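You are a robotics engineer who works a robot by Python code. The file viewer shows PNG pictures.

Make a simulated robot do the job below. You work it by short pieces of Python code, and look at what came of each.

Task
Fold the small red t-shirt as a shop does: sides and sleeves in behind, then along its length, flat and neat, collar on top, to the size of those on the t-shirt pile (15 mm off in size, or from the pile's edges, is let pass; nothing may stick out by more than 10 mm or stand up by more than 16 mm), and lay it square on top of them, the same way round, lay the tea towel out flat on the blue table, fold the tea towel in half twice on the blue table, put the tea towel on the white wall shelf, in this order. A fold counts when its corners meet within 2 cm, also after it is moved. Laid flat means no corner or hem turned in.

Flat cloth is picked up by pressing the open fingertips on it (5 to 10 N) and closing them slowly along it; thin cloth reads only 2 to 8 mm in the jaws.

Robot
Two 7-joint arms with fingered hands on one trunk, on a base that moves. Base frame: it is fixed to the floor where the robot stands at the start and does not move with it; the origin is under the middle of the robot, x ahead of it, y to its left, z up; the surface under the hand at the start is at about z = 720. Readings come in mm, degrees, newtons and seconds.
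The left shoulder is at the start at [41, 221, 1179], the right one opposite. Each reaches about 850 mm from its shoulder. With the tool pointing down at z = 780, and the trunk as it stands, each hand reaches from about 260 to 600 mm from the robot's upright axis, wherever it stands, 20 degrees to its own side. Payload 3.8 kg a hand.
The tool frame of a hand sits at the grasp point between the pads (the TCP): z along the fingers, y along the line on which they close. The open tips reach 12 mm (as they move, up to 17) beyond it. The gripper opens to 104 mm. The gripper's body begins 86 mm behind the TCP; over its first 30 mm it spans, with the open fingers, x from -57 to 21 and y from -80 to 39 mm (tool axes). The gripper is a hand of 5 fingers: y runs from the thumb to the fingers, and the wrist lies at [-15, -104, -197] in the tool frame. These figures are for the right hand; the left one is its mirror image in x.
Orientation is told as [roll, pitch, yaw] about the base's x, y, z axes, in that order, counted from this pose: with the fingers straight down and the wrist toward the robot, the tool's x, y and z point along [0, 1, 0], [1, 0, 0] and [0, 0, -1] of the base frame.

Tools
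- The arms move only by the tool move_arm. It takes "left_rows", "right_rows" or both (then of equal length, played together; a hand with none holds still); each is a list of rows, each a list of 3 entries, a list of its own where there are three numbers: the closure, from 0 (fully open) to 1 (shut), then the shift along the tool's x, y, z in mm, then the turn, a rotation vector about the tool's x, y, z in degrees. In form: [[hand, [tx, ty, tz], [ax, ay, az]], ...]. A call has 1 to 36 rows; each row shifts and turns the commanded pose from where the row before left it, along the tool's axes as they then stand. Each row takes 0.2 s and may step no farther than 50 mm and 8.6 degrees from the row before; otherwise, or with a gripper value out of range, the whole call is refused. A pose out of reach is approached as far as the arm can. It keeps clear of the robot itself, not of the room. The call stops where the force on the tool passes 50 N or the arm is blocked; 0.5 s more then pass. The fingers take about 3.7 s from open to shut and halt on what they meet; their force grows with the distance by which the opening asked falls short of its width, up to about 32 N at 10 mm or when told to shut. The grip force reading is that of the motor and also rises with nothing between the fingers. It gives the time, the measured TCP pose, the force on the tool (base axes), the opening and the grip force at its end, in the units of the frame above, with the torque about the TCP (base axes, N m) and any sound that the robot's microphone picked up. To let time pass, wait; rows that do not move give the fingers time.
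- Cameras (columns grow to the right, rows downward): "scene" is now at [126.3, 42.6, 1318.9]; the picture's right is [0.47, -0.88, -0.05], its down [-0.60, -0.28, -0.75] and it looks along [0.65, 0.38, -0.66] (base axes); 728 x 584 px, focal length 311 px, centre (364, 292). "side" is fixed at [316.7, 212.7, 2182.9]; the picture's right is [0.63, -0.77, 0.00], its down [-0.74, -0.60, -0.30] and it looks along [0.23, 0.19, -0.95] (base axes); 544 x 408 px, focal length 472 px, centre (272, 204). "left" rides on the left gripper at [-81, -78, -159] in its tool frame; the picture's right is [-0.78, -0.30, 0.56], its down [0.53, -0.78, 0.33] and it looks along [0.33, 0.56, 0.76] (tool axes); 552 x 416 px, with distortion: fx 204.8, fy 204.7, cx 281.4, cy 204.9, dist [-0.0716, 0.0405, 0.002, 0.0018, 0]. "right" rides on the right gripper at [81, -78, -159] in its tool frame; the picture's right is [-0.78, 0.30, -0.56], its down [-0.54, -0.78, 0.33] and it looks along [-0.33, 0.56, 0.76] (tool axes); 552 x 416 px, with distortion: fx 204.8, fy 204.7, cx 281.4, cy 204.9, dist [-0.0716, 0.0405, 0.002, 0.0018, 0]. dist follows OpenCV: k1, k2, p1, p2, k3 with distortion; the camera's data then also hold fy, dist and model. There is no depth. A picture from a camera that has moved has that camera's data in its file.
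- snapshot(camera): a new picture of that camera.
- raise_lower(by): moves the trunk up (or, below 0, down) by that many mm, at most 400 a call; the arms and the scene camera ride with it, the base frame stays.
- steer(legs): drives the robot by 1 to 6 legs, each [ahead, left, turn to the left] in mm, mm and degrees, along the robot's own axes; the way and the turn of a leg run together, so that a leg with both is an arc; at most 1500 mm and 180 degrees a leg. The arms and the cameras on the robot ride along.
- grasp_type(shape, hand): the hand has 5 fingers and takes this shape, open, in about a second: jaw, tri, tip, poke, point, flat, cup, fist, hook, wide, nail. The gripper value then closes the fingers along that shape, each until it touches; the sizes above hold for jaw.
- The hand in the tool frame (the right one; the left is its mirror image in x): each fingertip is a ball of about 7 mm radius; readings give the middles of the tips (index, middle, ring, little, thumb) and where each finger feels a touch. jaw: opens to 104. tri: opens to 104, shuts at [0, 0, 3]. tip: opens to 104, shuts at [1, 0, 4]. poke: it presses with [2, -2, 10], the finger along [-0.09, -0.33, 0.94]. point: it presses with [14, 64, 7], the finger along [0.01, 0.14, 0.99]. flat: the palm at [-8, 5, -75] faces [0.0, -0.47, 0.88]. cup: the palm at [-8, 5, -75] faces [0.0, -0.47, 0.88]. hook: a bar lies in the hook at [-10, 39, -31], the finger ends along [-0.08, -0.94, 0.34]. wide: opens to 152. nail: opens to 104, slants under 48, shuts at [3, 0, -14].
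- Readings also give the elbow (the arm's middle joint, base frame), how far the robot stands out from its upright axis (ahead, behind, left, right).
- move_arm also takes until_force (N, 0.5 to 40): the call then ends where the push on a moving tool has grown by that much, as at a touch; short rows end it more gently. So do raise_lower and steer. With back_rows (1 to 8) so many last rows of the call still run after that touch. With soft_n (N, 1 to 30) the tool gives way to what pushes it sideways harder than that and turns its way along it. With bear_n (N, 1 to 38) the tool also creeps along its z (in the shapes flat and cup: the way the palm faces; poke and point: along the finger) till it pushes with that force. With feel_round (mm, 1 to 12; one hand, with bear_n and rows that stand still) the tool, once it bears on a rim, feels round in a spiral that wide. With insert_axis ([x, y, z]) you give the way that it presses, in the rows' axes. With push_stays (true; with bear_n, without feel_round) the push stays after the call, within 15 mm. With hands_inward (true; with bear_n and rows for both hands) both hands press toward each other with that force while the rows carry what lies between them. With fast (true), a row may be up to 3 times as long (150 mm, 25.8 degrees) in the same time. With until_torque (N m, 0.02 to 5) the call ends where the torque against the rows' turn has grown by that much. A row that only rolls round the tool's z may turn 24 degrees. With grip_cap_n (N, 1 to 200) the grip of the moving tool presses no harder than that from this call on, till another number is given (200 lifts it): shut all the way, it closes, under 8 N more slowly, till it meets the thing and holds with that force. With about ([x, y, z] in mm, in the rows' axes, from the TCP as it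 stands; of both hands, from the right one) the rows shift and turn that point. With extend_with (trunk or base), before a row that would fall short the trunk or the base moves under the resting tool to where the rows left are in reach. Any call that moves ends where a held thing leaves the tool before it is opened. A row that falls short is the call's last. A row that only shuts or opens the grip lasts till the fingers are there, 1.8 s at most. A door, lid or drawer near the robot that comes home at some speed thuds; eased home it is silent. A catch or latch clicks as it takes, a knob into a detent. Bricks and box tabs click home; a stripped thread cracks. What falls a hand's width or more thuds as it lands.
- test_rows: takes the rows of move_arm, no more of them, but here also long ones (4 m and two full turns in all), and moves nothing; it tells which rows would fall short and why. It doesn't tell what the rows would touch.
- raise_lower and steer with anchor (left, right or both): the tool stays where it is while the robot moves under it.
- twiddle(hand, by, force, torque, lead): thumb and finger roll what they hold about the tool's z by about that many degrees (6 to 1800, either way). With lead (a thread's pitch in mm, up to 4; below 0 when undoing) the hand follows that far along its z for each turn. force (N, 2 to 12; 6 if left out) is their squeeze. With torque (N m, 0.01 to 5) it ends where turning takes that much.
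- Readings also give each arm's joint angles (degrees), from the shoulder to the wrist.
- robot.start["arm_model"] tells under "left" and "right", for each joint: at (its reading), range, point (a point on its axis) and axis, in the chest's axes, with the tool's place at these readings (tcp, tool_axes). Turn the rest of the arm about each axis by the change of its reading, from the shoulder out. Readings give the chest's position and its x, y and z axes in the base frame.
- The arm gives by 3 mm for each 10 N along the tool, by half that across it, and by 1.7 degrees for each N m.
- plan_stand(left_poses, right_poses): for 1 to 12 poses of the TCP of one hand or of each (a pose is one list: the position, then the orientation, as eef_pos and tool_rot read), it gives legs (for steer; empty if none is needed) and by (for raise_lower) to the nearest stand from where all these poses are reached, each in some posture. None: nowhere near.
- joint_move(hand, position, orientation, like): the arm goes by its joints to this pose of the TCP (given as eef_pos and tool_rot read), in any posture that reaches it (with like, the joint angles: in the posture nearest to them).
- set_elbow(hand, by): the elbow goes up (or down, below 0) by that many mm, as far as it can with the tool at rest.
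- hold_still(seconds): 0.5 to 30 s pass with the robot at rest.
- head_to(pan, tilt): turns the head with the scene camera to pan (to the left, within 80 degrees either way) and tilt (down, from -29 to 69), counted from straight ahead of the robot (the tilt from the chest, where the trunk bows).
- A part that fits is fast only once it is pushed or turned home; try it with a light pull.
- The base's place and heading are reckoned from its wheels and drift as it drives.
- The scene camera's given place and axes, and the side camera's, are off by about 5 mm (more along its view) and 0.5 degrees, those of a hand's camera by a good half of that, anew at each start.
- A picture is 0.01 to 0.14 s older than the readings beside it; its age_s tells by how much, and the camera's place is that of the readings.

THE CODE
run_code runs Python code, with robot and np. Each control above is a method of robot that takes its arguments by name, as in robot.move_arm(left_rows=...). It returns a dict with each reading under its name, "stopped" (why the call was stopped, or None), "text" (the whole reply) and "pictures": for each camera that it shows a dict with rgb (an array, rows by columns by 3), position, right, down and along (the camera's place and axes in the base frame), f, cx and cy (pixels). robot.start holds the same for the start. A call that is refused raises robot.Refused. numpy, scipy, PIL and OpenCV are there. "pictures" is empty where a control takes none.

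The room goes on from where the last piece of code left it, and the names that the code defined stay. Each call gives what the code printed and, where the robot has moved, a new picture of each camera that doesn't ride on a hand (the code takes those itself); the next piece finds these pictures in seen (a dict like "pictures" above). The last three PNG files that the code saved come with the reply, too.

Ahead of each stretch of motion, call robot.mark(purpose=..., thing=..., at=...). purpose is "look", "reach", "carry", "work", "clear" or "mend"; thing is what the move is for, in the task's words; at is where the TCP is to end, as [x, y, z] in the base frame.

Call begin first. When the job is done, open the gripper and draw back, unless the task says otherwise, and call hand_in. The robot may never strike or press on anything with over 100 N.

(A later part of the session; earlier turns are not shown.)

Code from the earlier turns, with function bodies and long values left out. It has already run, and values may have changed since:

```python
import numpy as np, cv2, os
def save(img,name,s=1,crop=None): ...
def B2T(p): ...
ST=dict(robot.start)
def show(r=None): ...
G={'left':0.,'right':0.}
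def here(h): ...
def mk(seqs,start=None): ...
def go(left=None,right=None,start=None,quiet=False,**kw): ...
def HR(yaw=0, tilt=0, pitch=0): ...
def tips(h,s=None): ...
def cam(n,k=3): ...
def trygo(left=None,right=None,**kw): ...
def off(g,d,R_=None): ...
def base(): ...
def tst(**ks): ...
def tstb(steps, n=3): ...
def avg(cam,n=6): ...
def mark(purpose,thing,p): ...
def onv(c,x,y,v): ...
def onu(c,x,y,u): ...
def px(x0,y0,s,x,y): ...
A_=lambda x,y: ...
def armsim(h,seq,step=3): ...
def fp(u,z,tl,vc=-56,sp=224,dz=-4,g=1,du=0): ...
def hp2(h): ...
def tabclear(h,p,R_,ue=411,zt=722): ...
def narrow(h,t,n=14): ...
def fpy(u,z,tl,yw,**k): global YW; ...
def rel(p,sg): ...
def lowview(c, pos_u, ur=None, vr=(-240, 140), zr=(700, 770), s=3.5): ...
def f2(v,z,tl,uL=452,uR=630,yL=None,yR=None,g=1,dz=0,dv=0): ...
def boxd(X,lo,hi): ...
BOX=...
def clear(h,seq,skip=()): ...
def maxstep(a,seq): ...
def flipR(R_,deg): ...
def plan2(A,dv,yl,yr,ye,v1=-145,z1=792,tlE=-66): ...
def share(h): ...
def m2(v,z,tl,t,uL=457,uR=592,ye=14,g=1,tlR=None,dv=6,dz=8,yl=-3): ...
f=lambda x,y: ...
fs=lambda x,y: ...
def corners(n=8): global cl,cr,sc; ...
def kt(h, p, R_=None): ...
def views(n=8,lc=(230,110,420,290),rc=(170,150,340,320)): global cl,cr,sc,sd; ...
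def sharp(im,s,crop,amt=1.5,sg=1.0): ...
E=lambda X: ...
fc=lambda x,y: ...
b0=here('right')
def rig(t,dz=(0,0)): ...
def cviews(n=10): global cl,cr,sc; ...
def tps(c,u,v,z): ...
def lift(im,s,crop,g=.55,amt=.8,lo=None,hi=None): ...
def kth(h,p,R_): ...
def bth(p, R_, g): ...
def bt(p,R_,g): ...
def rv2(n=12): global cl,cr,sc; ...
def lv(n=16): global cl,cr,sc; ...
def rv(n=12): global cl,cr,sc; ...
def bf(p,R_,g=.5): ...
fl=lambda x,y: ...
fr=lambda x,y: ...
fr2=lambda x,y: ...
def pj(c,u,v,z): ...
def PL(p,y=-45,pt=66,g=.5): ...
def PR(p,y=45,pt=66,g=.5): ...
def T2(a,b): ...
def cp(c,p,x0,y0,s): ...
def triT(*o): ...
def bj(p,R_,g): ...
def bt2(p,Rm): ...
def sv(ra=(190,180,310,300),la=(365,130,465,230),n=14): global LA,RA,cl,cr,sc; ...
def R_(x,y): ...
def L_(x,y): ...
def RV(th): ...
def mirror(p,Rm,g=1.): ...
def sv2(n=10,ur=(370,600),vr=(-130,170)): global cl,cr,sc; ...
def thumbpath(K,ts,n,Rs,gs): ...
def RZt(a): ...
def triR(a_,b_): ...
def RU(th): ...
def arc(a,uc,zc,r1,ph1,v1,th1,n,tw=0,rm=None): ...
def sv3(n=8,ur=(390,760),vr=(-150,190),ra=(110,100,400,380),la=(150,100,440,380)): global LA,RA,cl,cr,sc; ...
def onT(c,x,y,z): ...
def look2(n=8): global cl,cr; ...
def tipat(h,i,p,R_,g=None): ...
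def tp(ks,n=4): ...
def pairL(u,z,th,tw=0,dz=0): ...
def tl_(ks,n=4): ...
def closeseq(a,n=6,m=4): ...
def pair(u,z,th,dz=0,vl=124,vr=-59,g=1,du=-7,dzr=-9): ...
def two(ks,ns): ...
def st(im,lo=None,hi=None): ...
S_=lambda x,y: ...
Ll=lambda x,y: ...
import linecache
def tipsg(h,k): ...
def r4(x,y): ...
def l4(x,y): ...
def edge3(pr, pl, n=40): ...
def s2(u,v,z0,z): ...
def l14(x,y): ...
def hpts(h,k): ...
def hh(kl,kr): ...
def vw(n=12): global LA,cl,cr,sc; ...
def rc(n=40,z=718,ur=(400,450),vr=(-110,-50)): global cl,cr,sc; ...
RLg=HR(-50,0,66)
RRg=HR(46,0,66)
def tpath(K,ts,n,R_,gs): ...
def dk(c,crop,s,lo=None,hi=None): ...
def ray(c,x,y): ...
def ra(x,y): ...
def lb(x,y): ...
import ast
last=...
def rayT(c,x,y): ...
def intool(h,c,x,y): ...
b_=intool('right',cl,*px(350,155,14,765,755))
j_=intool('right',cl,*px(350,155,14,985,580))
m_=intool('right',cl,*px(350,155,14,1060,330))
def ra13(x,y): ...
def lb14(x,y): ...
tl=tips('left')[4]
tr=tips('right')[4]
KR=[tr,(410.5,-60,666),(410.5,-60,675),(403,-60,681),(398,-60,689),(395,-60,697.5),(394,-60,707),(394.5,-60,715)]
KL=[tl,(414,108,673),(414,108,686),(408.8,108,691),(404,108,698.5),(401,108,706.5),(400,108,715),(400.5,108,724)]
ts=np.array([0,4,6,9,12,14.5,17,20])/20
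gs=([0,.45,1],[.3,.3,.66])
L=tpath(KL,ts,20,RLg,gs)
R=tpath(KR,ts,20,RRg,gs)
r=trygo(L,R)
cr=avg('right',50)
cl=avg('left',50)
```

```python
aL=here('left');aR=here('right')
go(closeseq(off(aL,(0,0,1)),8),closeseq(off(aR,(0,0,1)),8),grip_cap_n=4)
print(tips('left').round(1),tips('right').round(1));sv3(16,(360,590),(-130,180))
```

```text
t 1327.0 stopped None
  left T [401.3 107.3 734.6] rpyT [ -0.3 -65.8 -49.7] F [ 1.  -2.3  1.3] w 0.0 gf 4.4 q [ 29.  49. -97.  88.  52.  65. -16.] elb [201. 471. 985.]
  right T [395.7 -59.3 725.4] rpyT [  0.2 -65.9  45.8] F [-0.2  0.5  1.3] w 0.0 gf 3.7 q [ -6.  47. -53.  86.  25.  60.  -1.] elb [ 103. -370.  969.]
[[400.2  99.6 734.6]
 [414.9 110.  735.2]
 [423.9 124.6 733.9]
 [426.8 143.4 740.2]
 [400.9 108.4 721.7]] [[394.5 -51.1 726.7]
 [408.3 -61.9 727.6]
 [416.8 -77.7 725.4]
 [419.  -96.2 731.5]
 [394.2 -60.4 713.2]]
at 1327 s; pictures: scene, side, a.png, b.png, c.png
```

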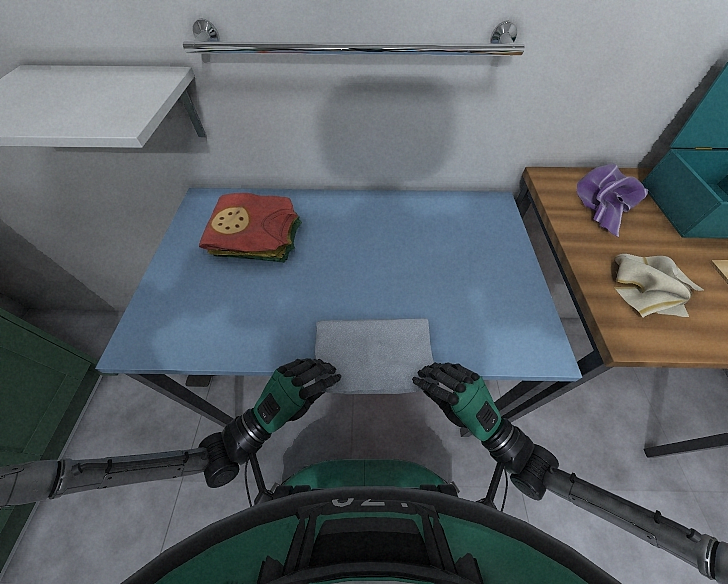

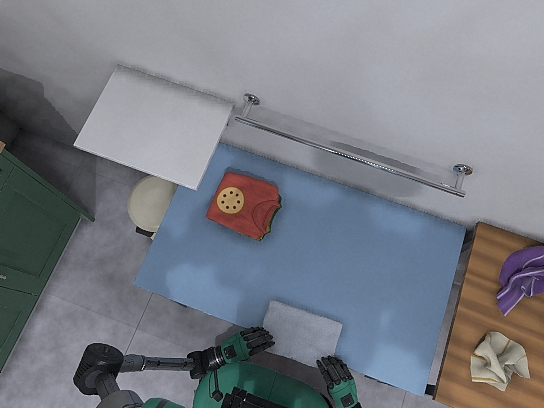

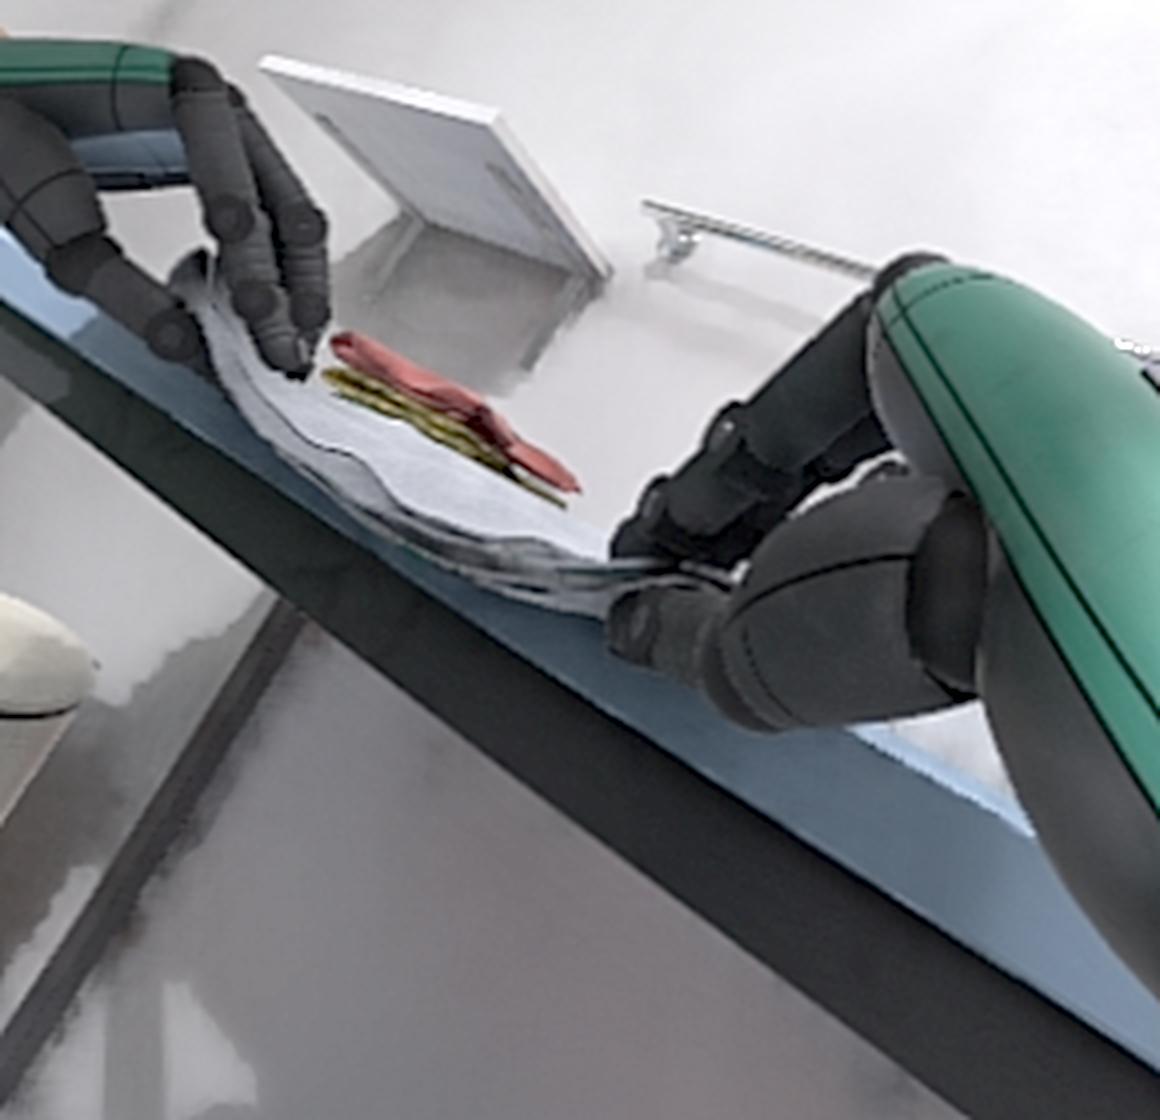

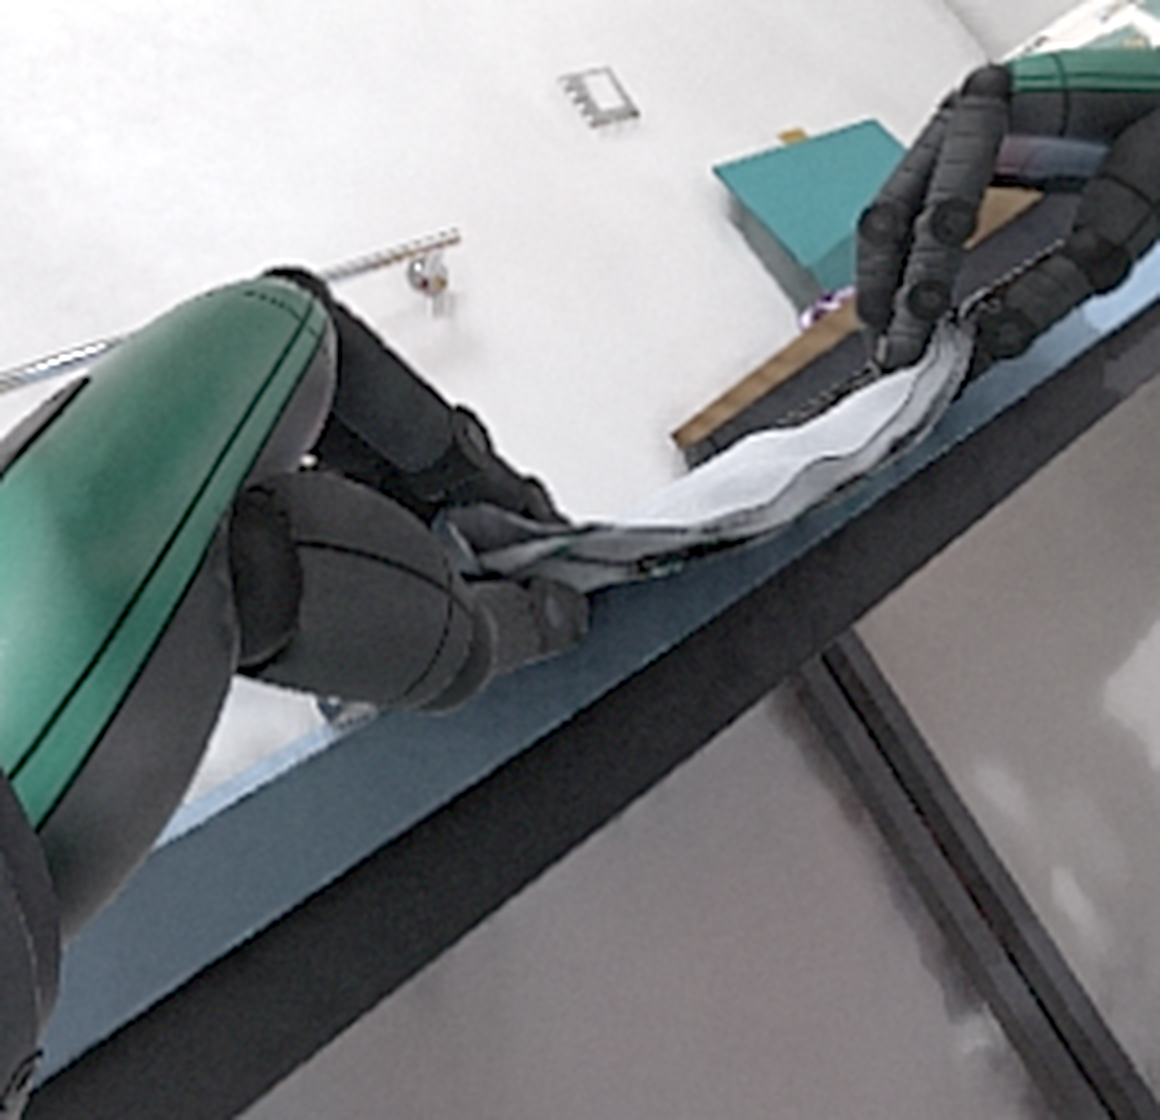

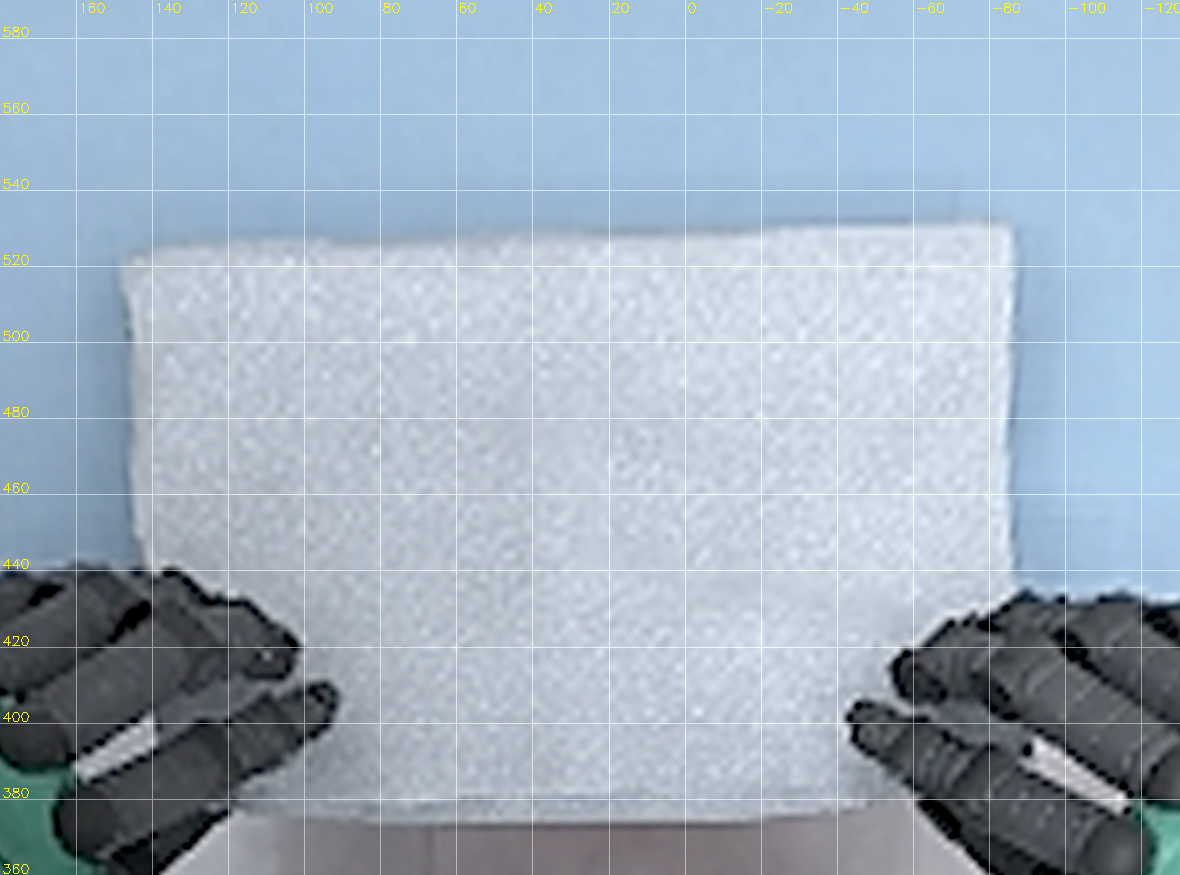

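```python
L0=here('left');R0_=here('right')
def hold(du,dz,th,dv=0,sp=0):
    return (L0[0]+[du,dv+sp,dz],RV(th)@L0[1],1),(R0_[0]+[du,dv-sp,dz],RV(th)@R0_[1],1)
ks=[hold(3,25,6,0,.5),hold(17,65,20,0,1)]
L,R=two(ks,[4,5])
mark('carry','tea towel',(690,510,1025))
r=trygo(L,R)
if r: sv3(12,(360,590),(-130,180),(100,120,400,400),(150,120,450,400))
```

```text
t 1329.3 stopped None
  left T [418.2 108.  799.8] rpyT [-24.4 -50.1 -29.2] F [ 0.9 -2.   0.7] w 0.0 gf 4.1 q [ 35.  63. -95. 113.  67.  42. -12.] elb [ 195.  519. 1047.]
  right T [412.4 -60.  790.2] rpyT [ 22.4 -49.5  26.7] F [-0.5  0.5  0.5] w 0.0 gf 4.5 q [-12.  63. -44. 113.  43.  34.   3.] elb [ 103. -423. 1034.]
at 1329 s; pictures: scene, side, a.png, b.png, c.png
```

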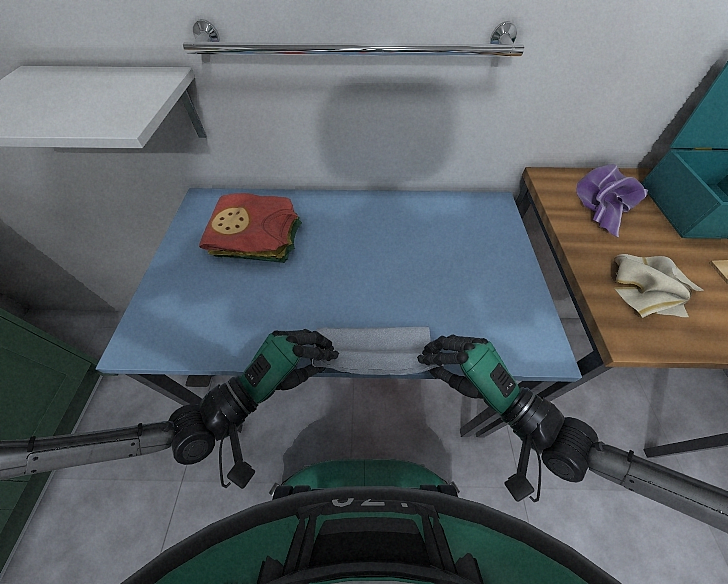

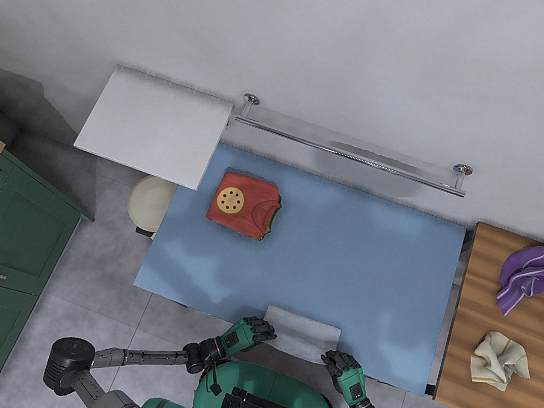

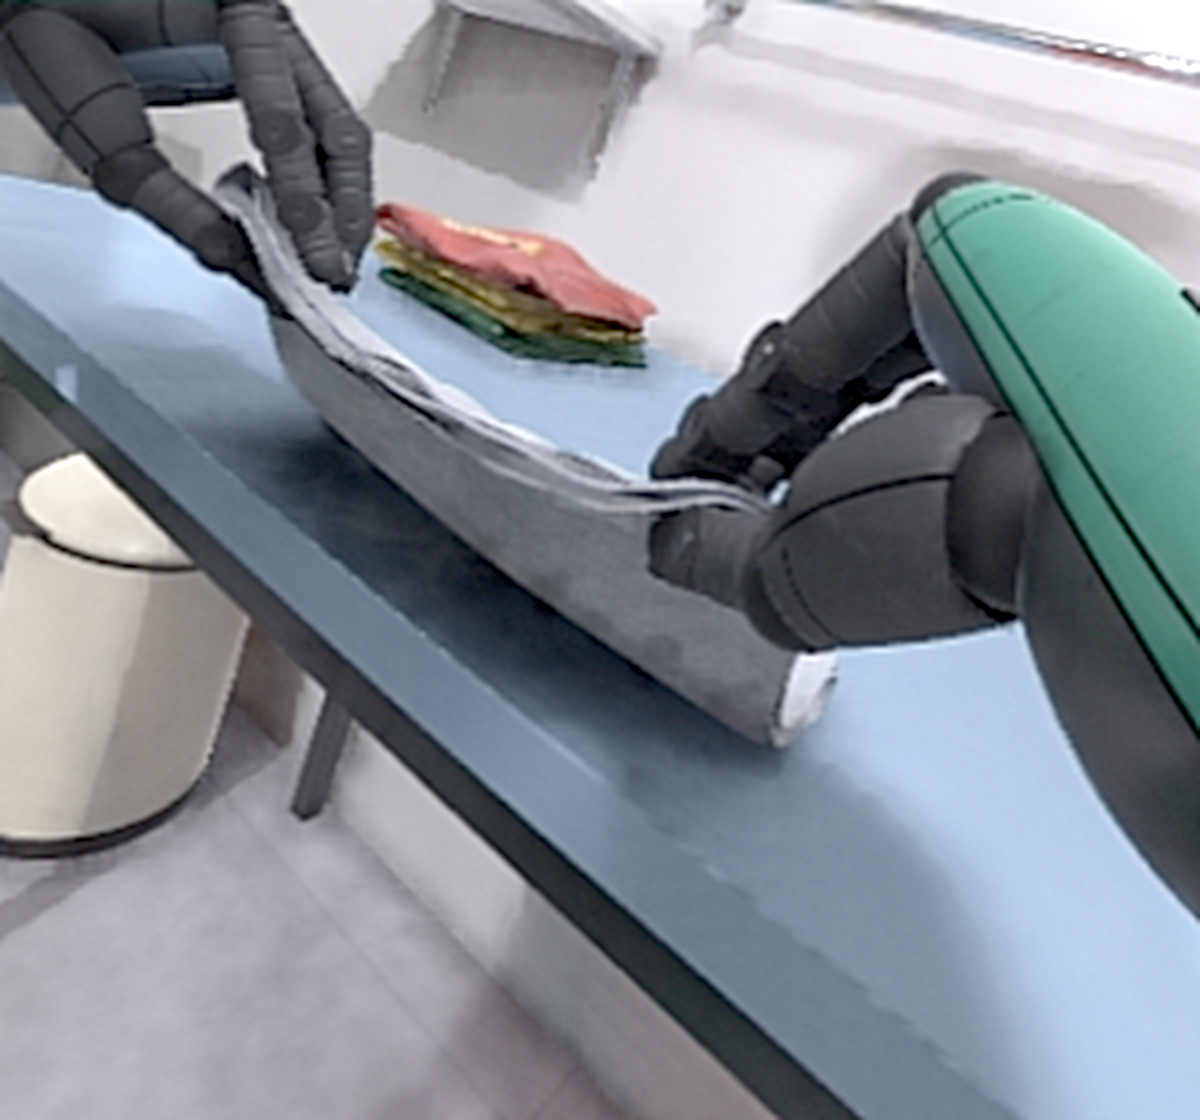

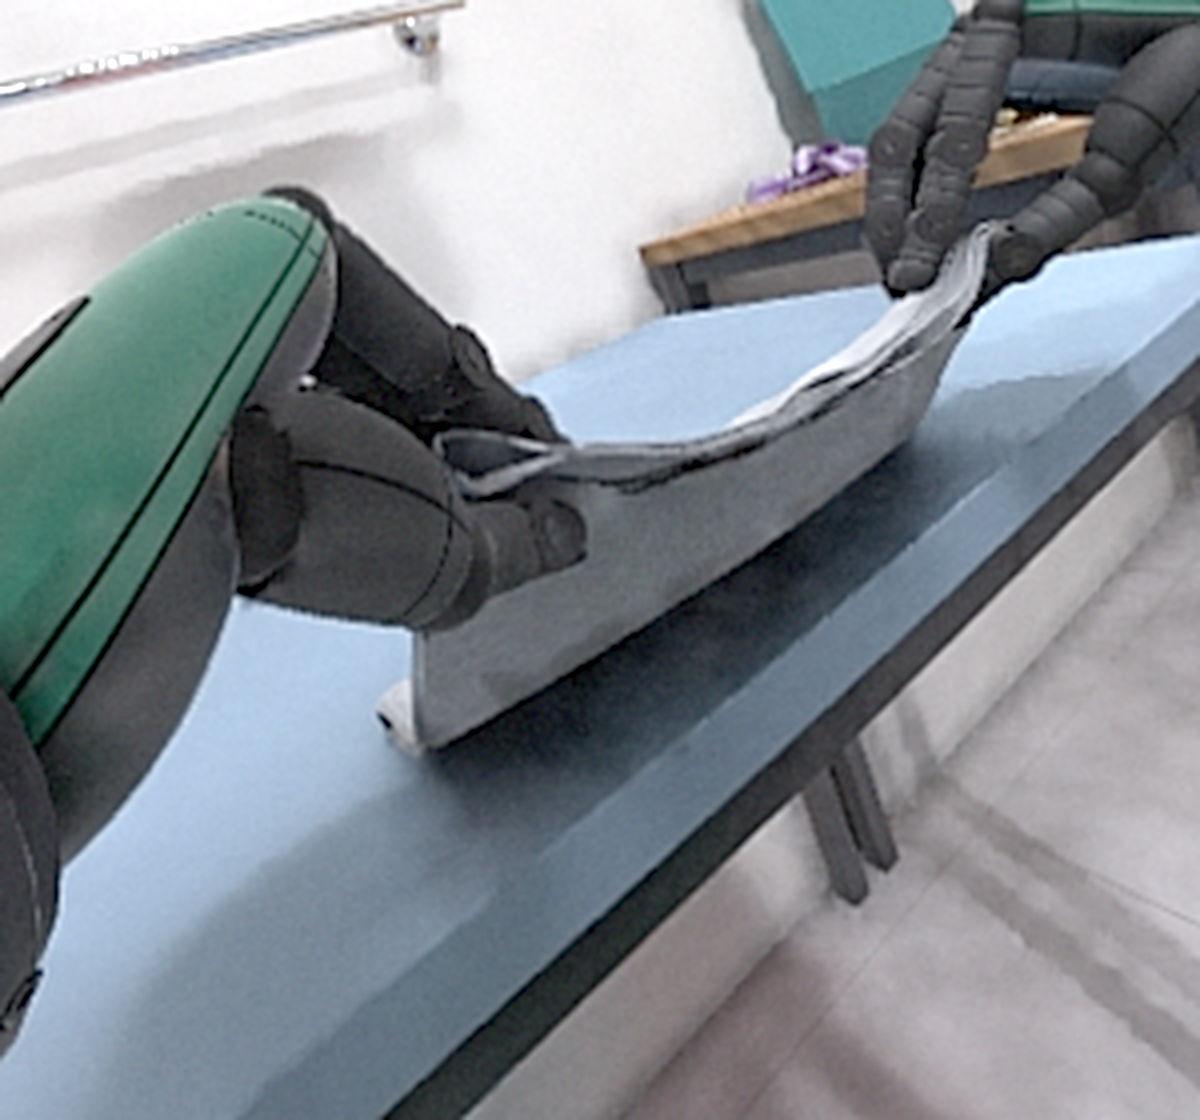

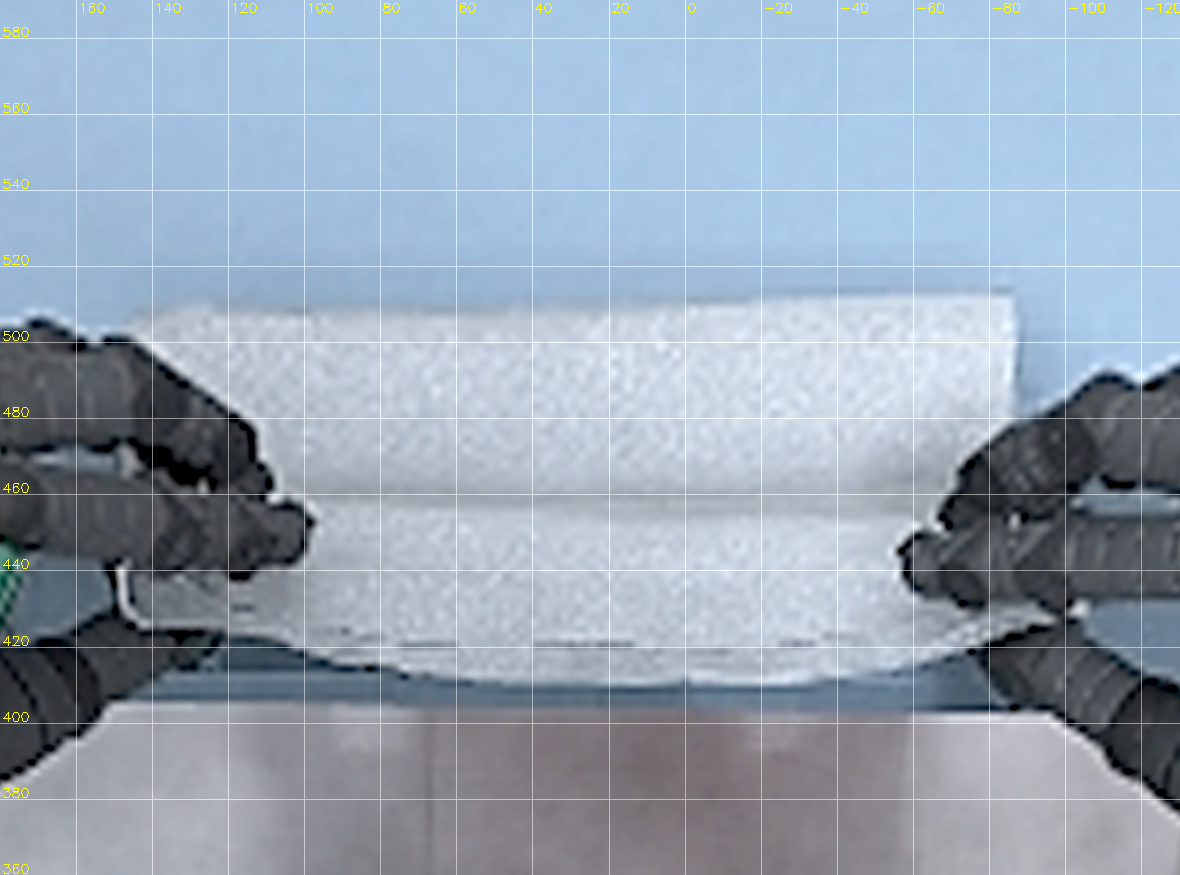

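```python
import inspect, linecache
show()
print(G, base())
```

```text
t 1329.3 stopped None
  left T [418.2 108.  799.8] rpyT [-24.4 -50.1 -29.2] F [ 0.9 -2.   0.7] w 0.0 gf 4.1 q [ 35.  63. -95. 113.  67.  42. -12.] elb [ 195.  519. 1047.]
  right T [412.4 -60.  790.2] rpyT [ 22.4 -49.5  26.7] F [-0.5  0.5  0.5] w 0.0 gf 4.5 q [-12.  63. -44. 113.  43.  34.   3.] elb [ 103. -423. 1034.]
{'left': 1, 'right': 1} [84.91467859 46.1344468   0.49364107]
at 1329 s; pictures: none, as the robot has not moved
```

```python
print(BOX)
sc=cam('scene',4);sd=cam('side',4);cl=avg('left',4);cr=avg('right',4)
save(sc['rgb'],'a.png',1.6);save(sd['rgb'],'b.png',2);save(np.hstack([cl['rgb'],cr['rgb']]),'c.png',1.2)
```

```text
{'wood': ((400, -1500, 700), (970, -350, 822)), 'rag': ((485, -600, 820), (640, -415, 875)), 'pile': ((672, 205, 720), (868, 430, 790)), 'shelf': ((695, 410, 998), (970, 780, 1020)), 'rail': ((885, -330, 1066), (970, 400, 1092)), 'wall': ((963, -2000, 0), (1200, 2000, 2500))}
at 1329 s; pictures: a.png, b.png, c.png
```

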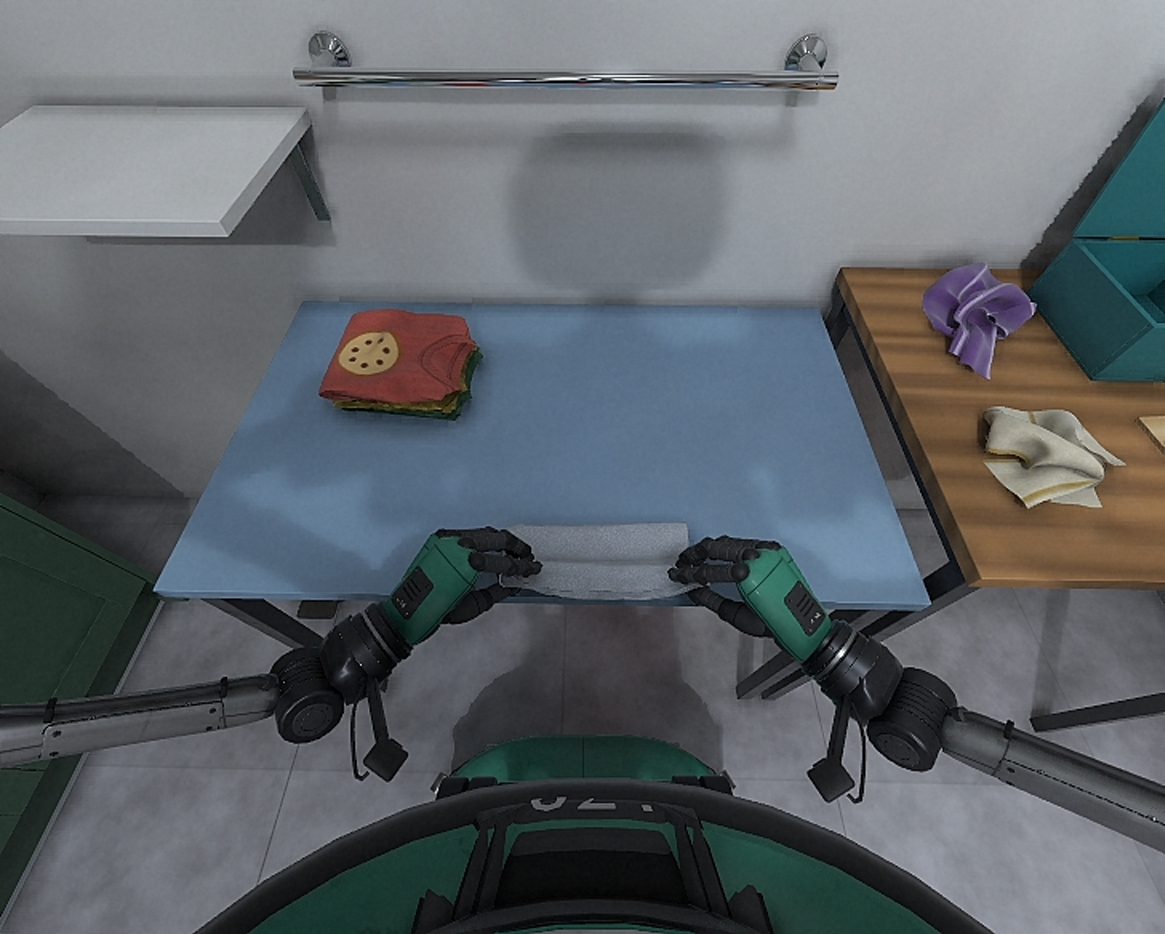

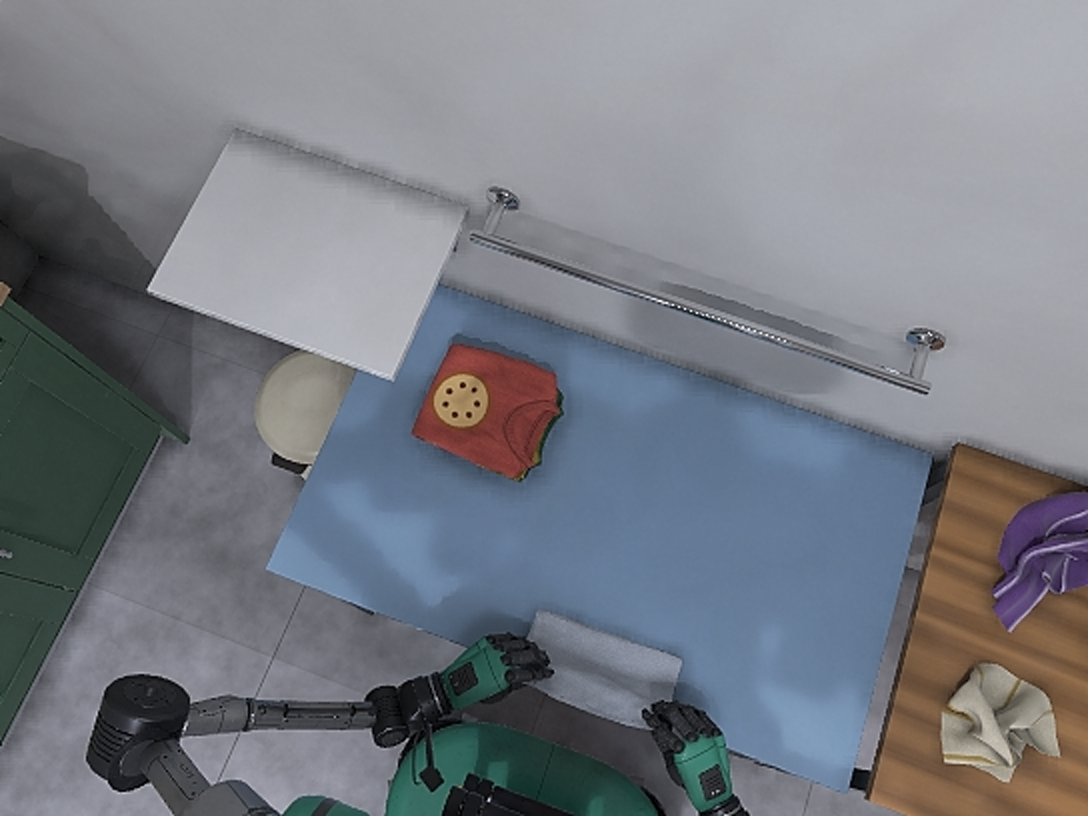

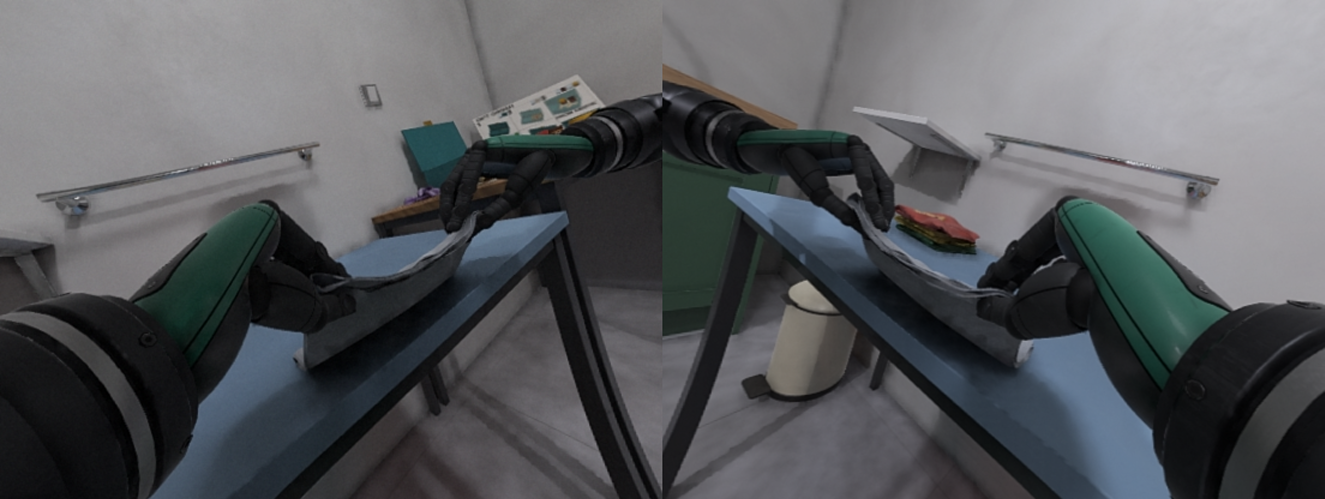

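```python
save(lift(cr['rgb'],5,(0,40,260,260),.7,.5),'a.png');save(lift(sd['rgb'],4,(0,40,270,320),.7,.5),'b.png')
print({k:v for k,v in ST.items() if 'stand' in k or 'out' in k})
print(ST.keys())
for z in (0,400,800,850,900,950,1000): print(z,onT(sd,5,144,z),onT(sd,94,220,z),onT(sd,0,370,z))
for p in ((117,64),(233,104),(196,188),(74,145)): print(onT(sd,*p,1018))
```

```text
{'stands out': [370.0, 380.0, 540.0, 550.0], "left joints allow a turn about the tool's z of": [230.0, -100.0], "right joints allow a turn about the tool's z of": [100.0, -220.0], 'right hand out of reach, approached as far as the arm can': "row 4 (row 4: the arm would meet the robot's body; short by 5.0 mm and 1.0 degrees)"}
dict_keys(['stopped', 'text', 'time', 'left_eef_pos', 'left_tool_rot', 'left_force', 'left_moment', 'left_grip_width', 'left_grip_force', 'left_shape', 'left_fingertips', 'left_joint angles', 'left_elbow', 'right_eef_pos', 'right_tool_rot', 'right_force', 'right_moment', 'right_grip_width', 'right_grip_force', 'right_shape', 'right_fingertips', 'right_joint angles', 'right_elbow', 'trunk travel left (down, up)', 'robot x, y, heading', 'stands out', 'chest position', 'chest axes', 'head pan, tilt', 'pictures', 'arm_model', "left joints allow a turn about the tool's z of", "right joints allow a turn about the tool's z of", 'left_mean force', 'right_mean force', 'stopped in row 8 (right hand)', 'left_still pressing with', 'stops so far', 'stopped in leg 1', 'right_still pressing with', 'stopped in row 4 (left hand)', 'right hand out of reach, approached as far as the arm can', 'stopped in row 6 (left hand)', 'stopped in row 5 (right hand)', 'stopped in row 8 (left hand)', 'stopped in row 10 (right hand)', 'stopped in row 6 (right hand)', 'stopped in row 5 (left hand)', 'stopped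 in row 4 (right hand)', 'stopped in row 3 (left hand)'])
0 [ 882.7 1698.3    0. ] [ 670.8 1098.     0. ] [ -82.5 1184.9    0. ]
400 [ 788.9 1406.1  400. ] [615.6 915.3 400. ] [ -0.3 986.3 400. ]
800 [ 695.  1113.9  800. ] [560.4 732.5 800. ] [ 81.9 787.7 800. ]
850 [ 683.3 1077.3  850. ] [553.5 709.7 850. ] [ 92.2 762.9 850. ]
900 [ 671.6 1040.8  900. ] [546.6 686.9 900. ] [102.5 738.1 900. ]
950 [ 659.9 1004.3  950. ] [539.8 664.  950. ] [112.8 713.3 950. ]
1000 [ 648.1  967.7 1000. ] [ 532.9  641.2 1000. ] [ 123.   688.4 1000. ]
[ 975.   776.1 1018. ]
[ 965.7  415.1 1018. ]
[ 699.5  418.2 1018. ]
[ 703.8  777.1 1018. ]
at 1329 s; pictures: a.png, b.png
```

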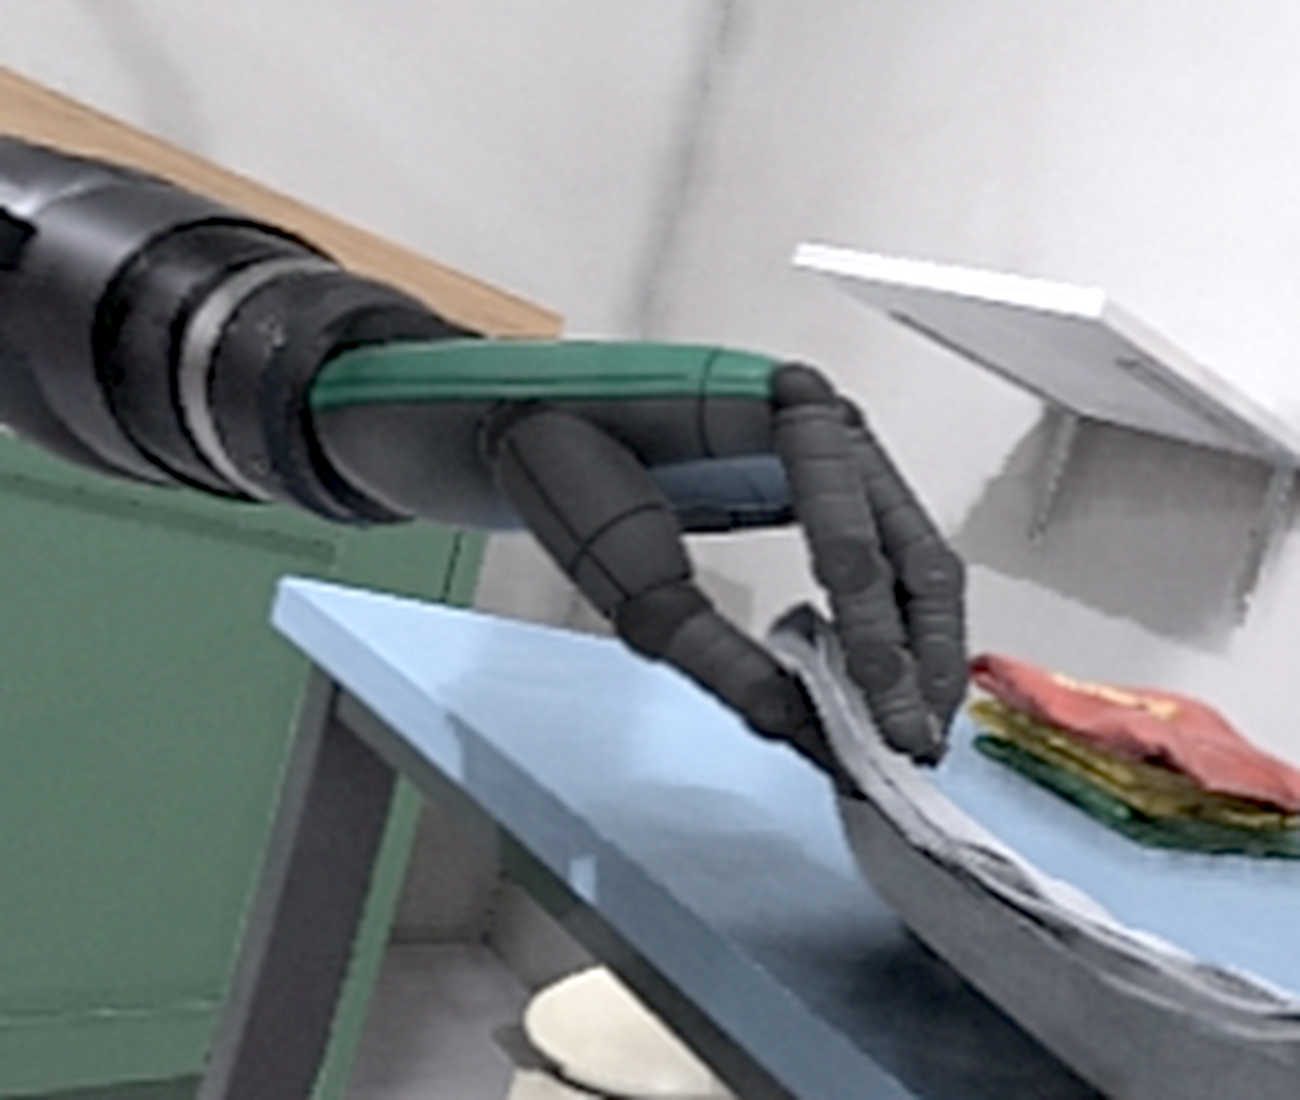

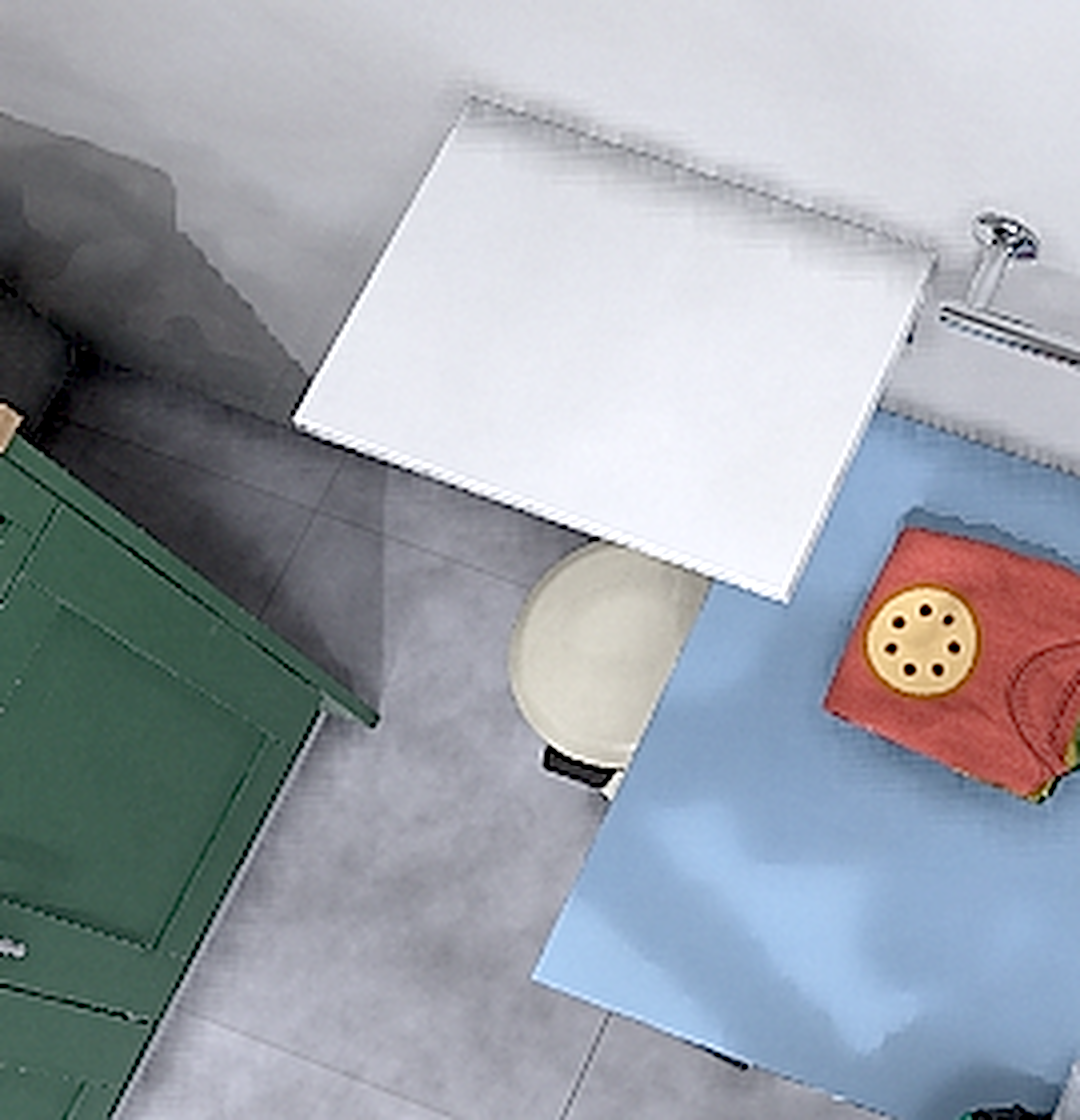

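```python
ks=[hold(50,118,40,0,1),hold(72,270,52,0,1)]
L,R=two(ks,[7,8]);print(maxstep(L),maxstep(R))
print('\n'.join(l[:300] for l in robot.test_rows(**mk({'left':L,'right':R}))['text'].split('\n') if 'fingertips' not in l))
def low(k,dz): return (off(k[0],[0,0,-dz]),off(k[1],[0,0,-dz]))
b0=base()
for st in ([85,600,0.5],[150,600,0.5],[190,600,0.5]):
    steps=[(b0,)+ks[0],(b0,)+ks[1]]+[(st,)+low(hold(du,dz,th,573,1),190) for du,dz,th in ((440,450,52),(440,420,48),(400,380,35),(355,312,15),(300,330,15))]
    print(st,tstb(steps,3))
for th in (0,10,20):
    k=hold(355,298+10,th,573,1);print(th,clear('left',[k[0]]),clear('right',[k[1]]))
```

```text
Traceback (most recent call last):
  File "code604", line 2, in <module>
    L,R=two(ks,[7,8]);print(maxstep(L),maxstep(R))
                            ~~~~~~~^^^
TypeError: maxstep() missing 1 required positional argument: 'seq'
at 1329 s; pictures: none, as the robot has not moved
```

```python
print(maxstep('left',L),maxstep('right',R))
print('\n'.join(l[:300] for l in robot.test_rows(**mk({'left':L,'right':R}))['text'].split('\n') if 'fingertips' not in l))
def low(k,dz): return (off(k[0],[0,0,-dz]),off(k[1],[0,0,-dz]))
b0=base()
for st in ([85,600,0.5],[150,600,0.5],[190,600,0.5]):
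    steps=[(b0,)+ks[0],(b0,)+ks[1]]+[(st,)+low(hold(du,dz,th,573,1),190) for du,dz,th in ((440,450,52),(440,420,48),(400,380,35),(355,312,15),(300,330,15))]
    print(st,tstb(steps,3))
for th in (0,10,20):
    k=hold(355,298+10,th,573,1);print(th,clear('left',[k[0]]),clear('right',[k[1]]))
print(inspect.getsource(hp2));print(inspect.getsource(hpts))
```

```text
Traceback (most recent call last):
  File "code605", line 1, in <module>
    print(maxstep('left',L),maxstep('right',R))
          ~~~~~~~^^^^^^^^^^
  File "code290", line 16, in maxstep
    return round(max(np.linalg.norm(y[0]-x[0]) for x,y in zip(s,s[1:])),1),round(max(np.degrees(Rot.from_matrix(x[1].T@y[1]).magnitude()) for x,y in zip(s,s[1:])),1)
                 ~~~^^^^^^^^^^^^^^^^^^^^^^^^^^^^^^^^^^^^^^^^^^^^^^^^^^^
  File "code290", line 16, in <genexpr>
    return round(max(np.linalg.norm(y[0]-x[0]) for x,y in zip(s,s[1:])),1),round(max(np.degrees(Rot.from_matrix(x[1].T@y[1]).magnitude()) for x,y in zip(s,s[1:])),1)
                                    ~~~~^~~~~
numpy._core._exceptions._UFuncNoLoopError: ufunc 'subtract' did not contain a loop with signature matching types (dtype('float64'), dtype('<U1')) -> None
at 1329 s; pictures: none, as the robot has not moved
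```

```python
print(maxstep(here('left'),L),maxstep(here('right'),R))
print('\n'.join(l[:300] for l in robot.test_rows(**mk({'left':L,'right':R}))['text'].split('\n') if 'fingertips' not in l))
def low(k,dz): return (off(k[0],[0,0,-dz]),off(k[1],[0,0,-dz]))
b0=base()
for st in ([85,600,0.5],[150,600,0.5],[190,600,0.5]):
    steps=[(b0,)+ks[0],(b0,)+ks[1]]+[(st,)+low(hold(du,dz,th,573,1),190) for du,dz,th in ((440,450,52),(440,420,48),(400,380,35),(355,312,15),(300,330,15))]
    print(st,tstb(steps,3))
for th in (0,10,20):
    k=hold(355,298+10,th,573,1);print(th,clear('left',[k[0]]),clear('right',[k[1]]))
```

```text
(np.float64(24.6), np.float64(2.9)) (np.float64(24.6), np.float64(2.9))
every row is in reach
[85, 600, 0.5] left hand would fall short: row 9, 10, 11, 12 (row 9: the arm is stretched; short by 11.0 mm and 0.0 degrees; another posture of the arm reaches the last pose; with extend_with the robot looks for a place from which the rows are in reach)
[150, 600, 0.5] every row is in reach
[190, 600, 0.5] every row is in reach
0 {'shelf': (-14, 0, 7), 'table': (258, 0, 11)} {'shelf': (-14, 0, 7), 'table': (249, 0, 11)}
10 {'shelf': (-7, 0, 7), 'table': (282, 0, 11)} {'shelf': (-14, 0, 7), 'table': (274, 0, 11)}
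20 {'shelf': (2, 0, 7), 'table': (300, 0, 7)} {'shelf': (-6, 0, 7), 'table': (292, 0, 7)}
at 1329 s; pictures: scene, side
```

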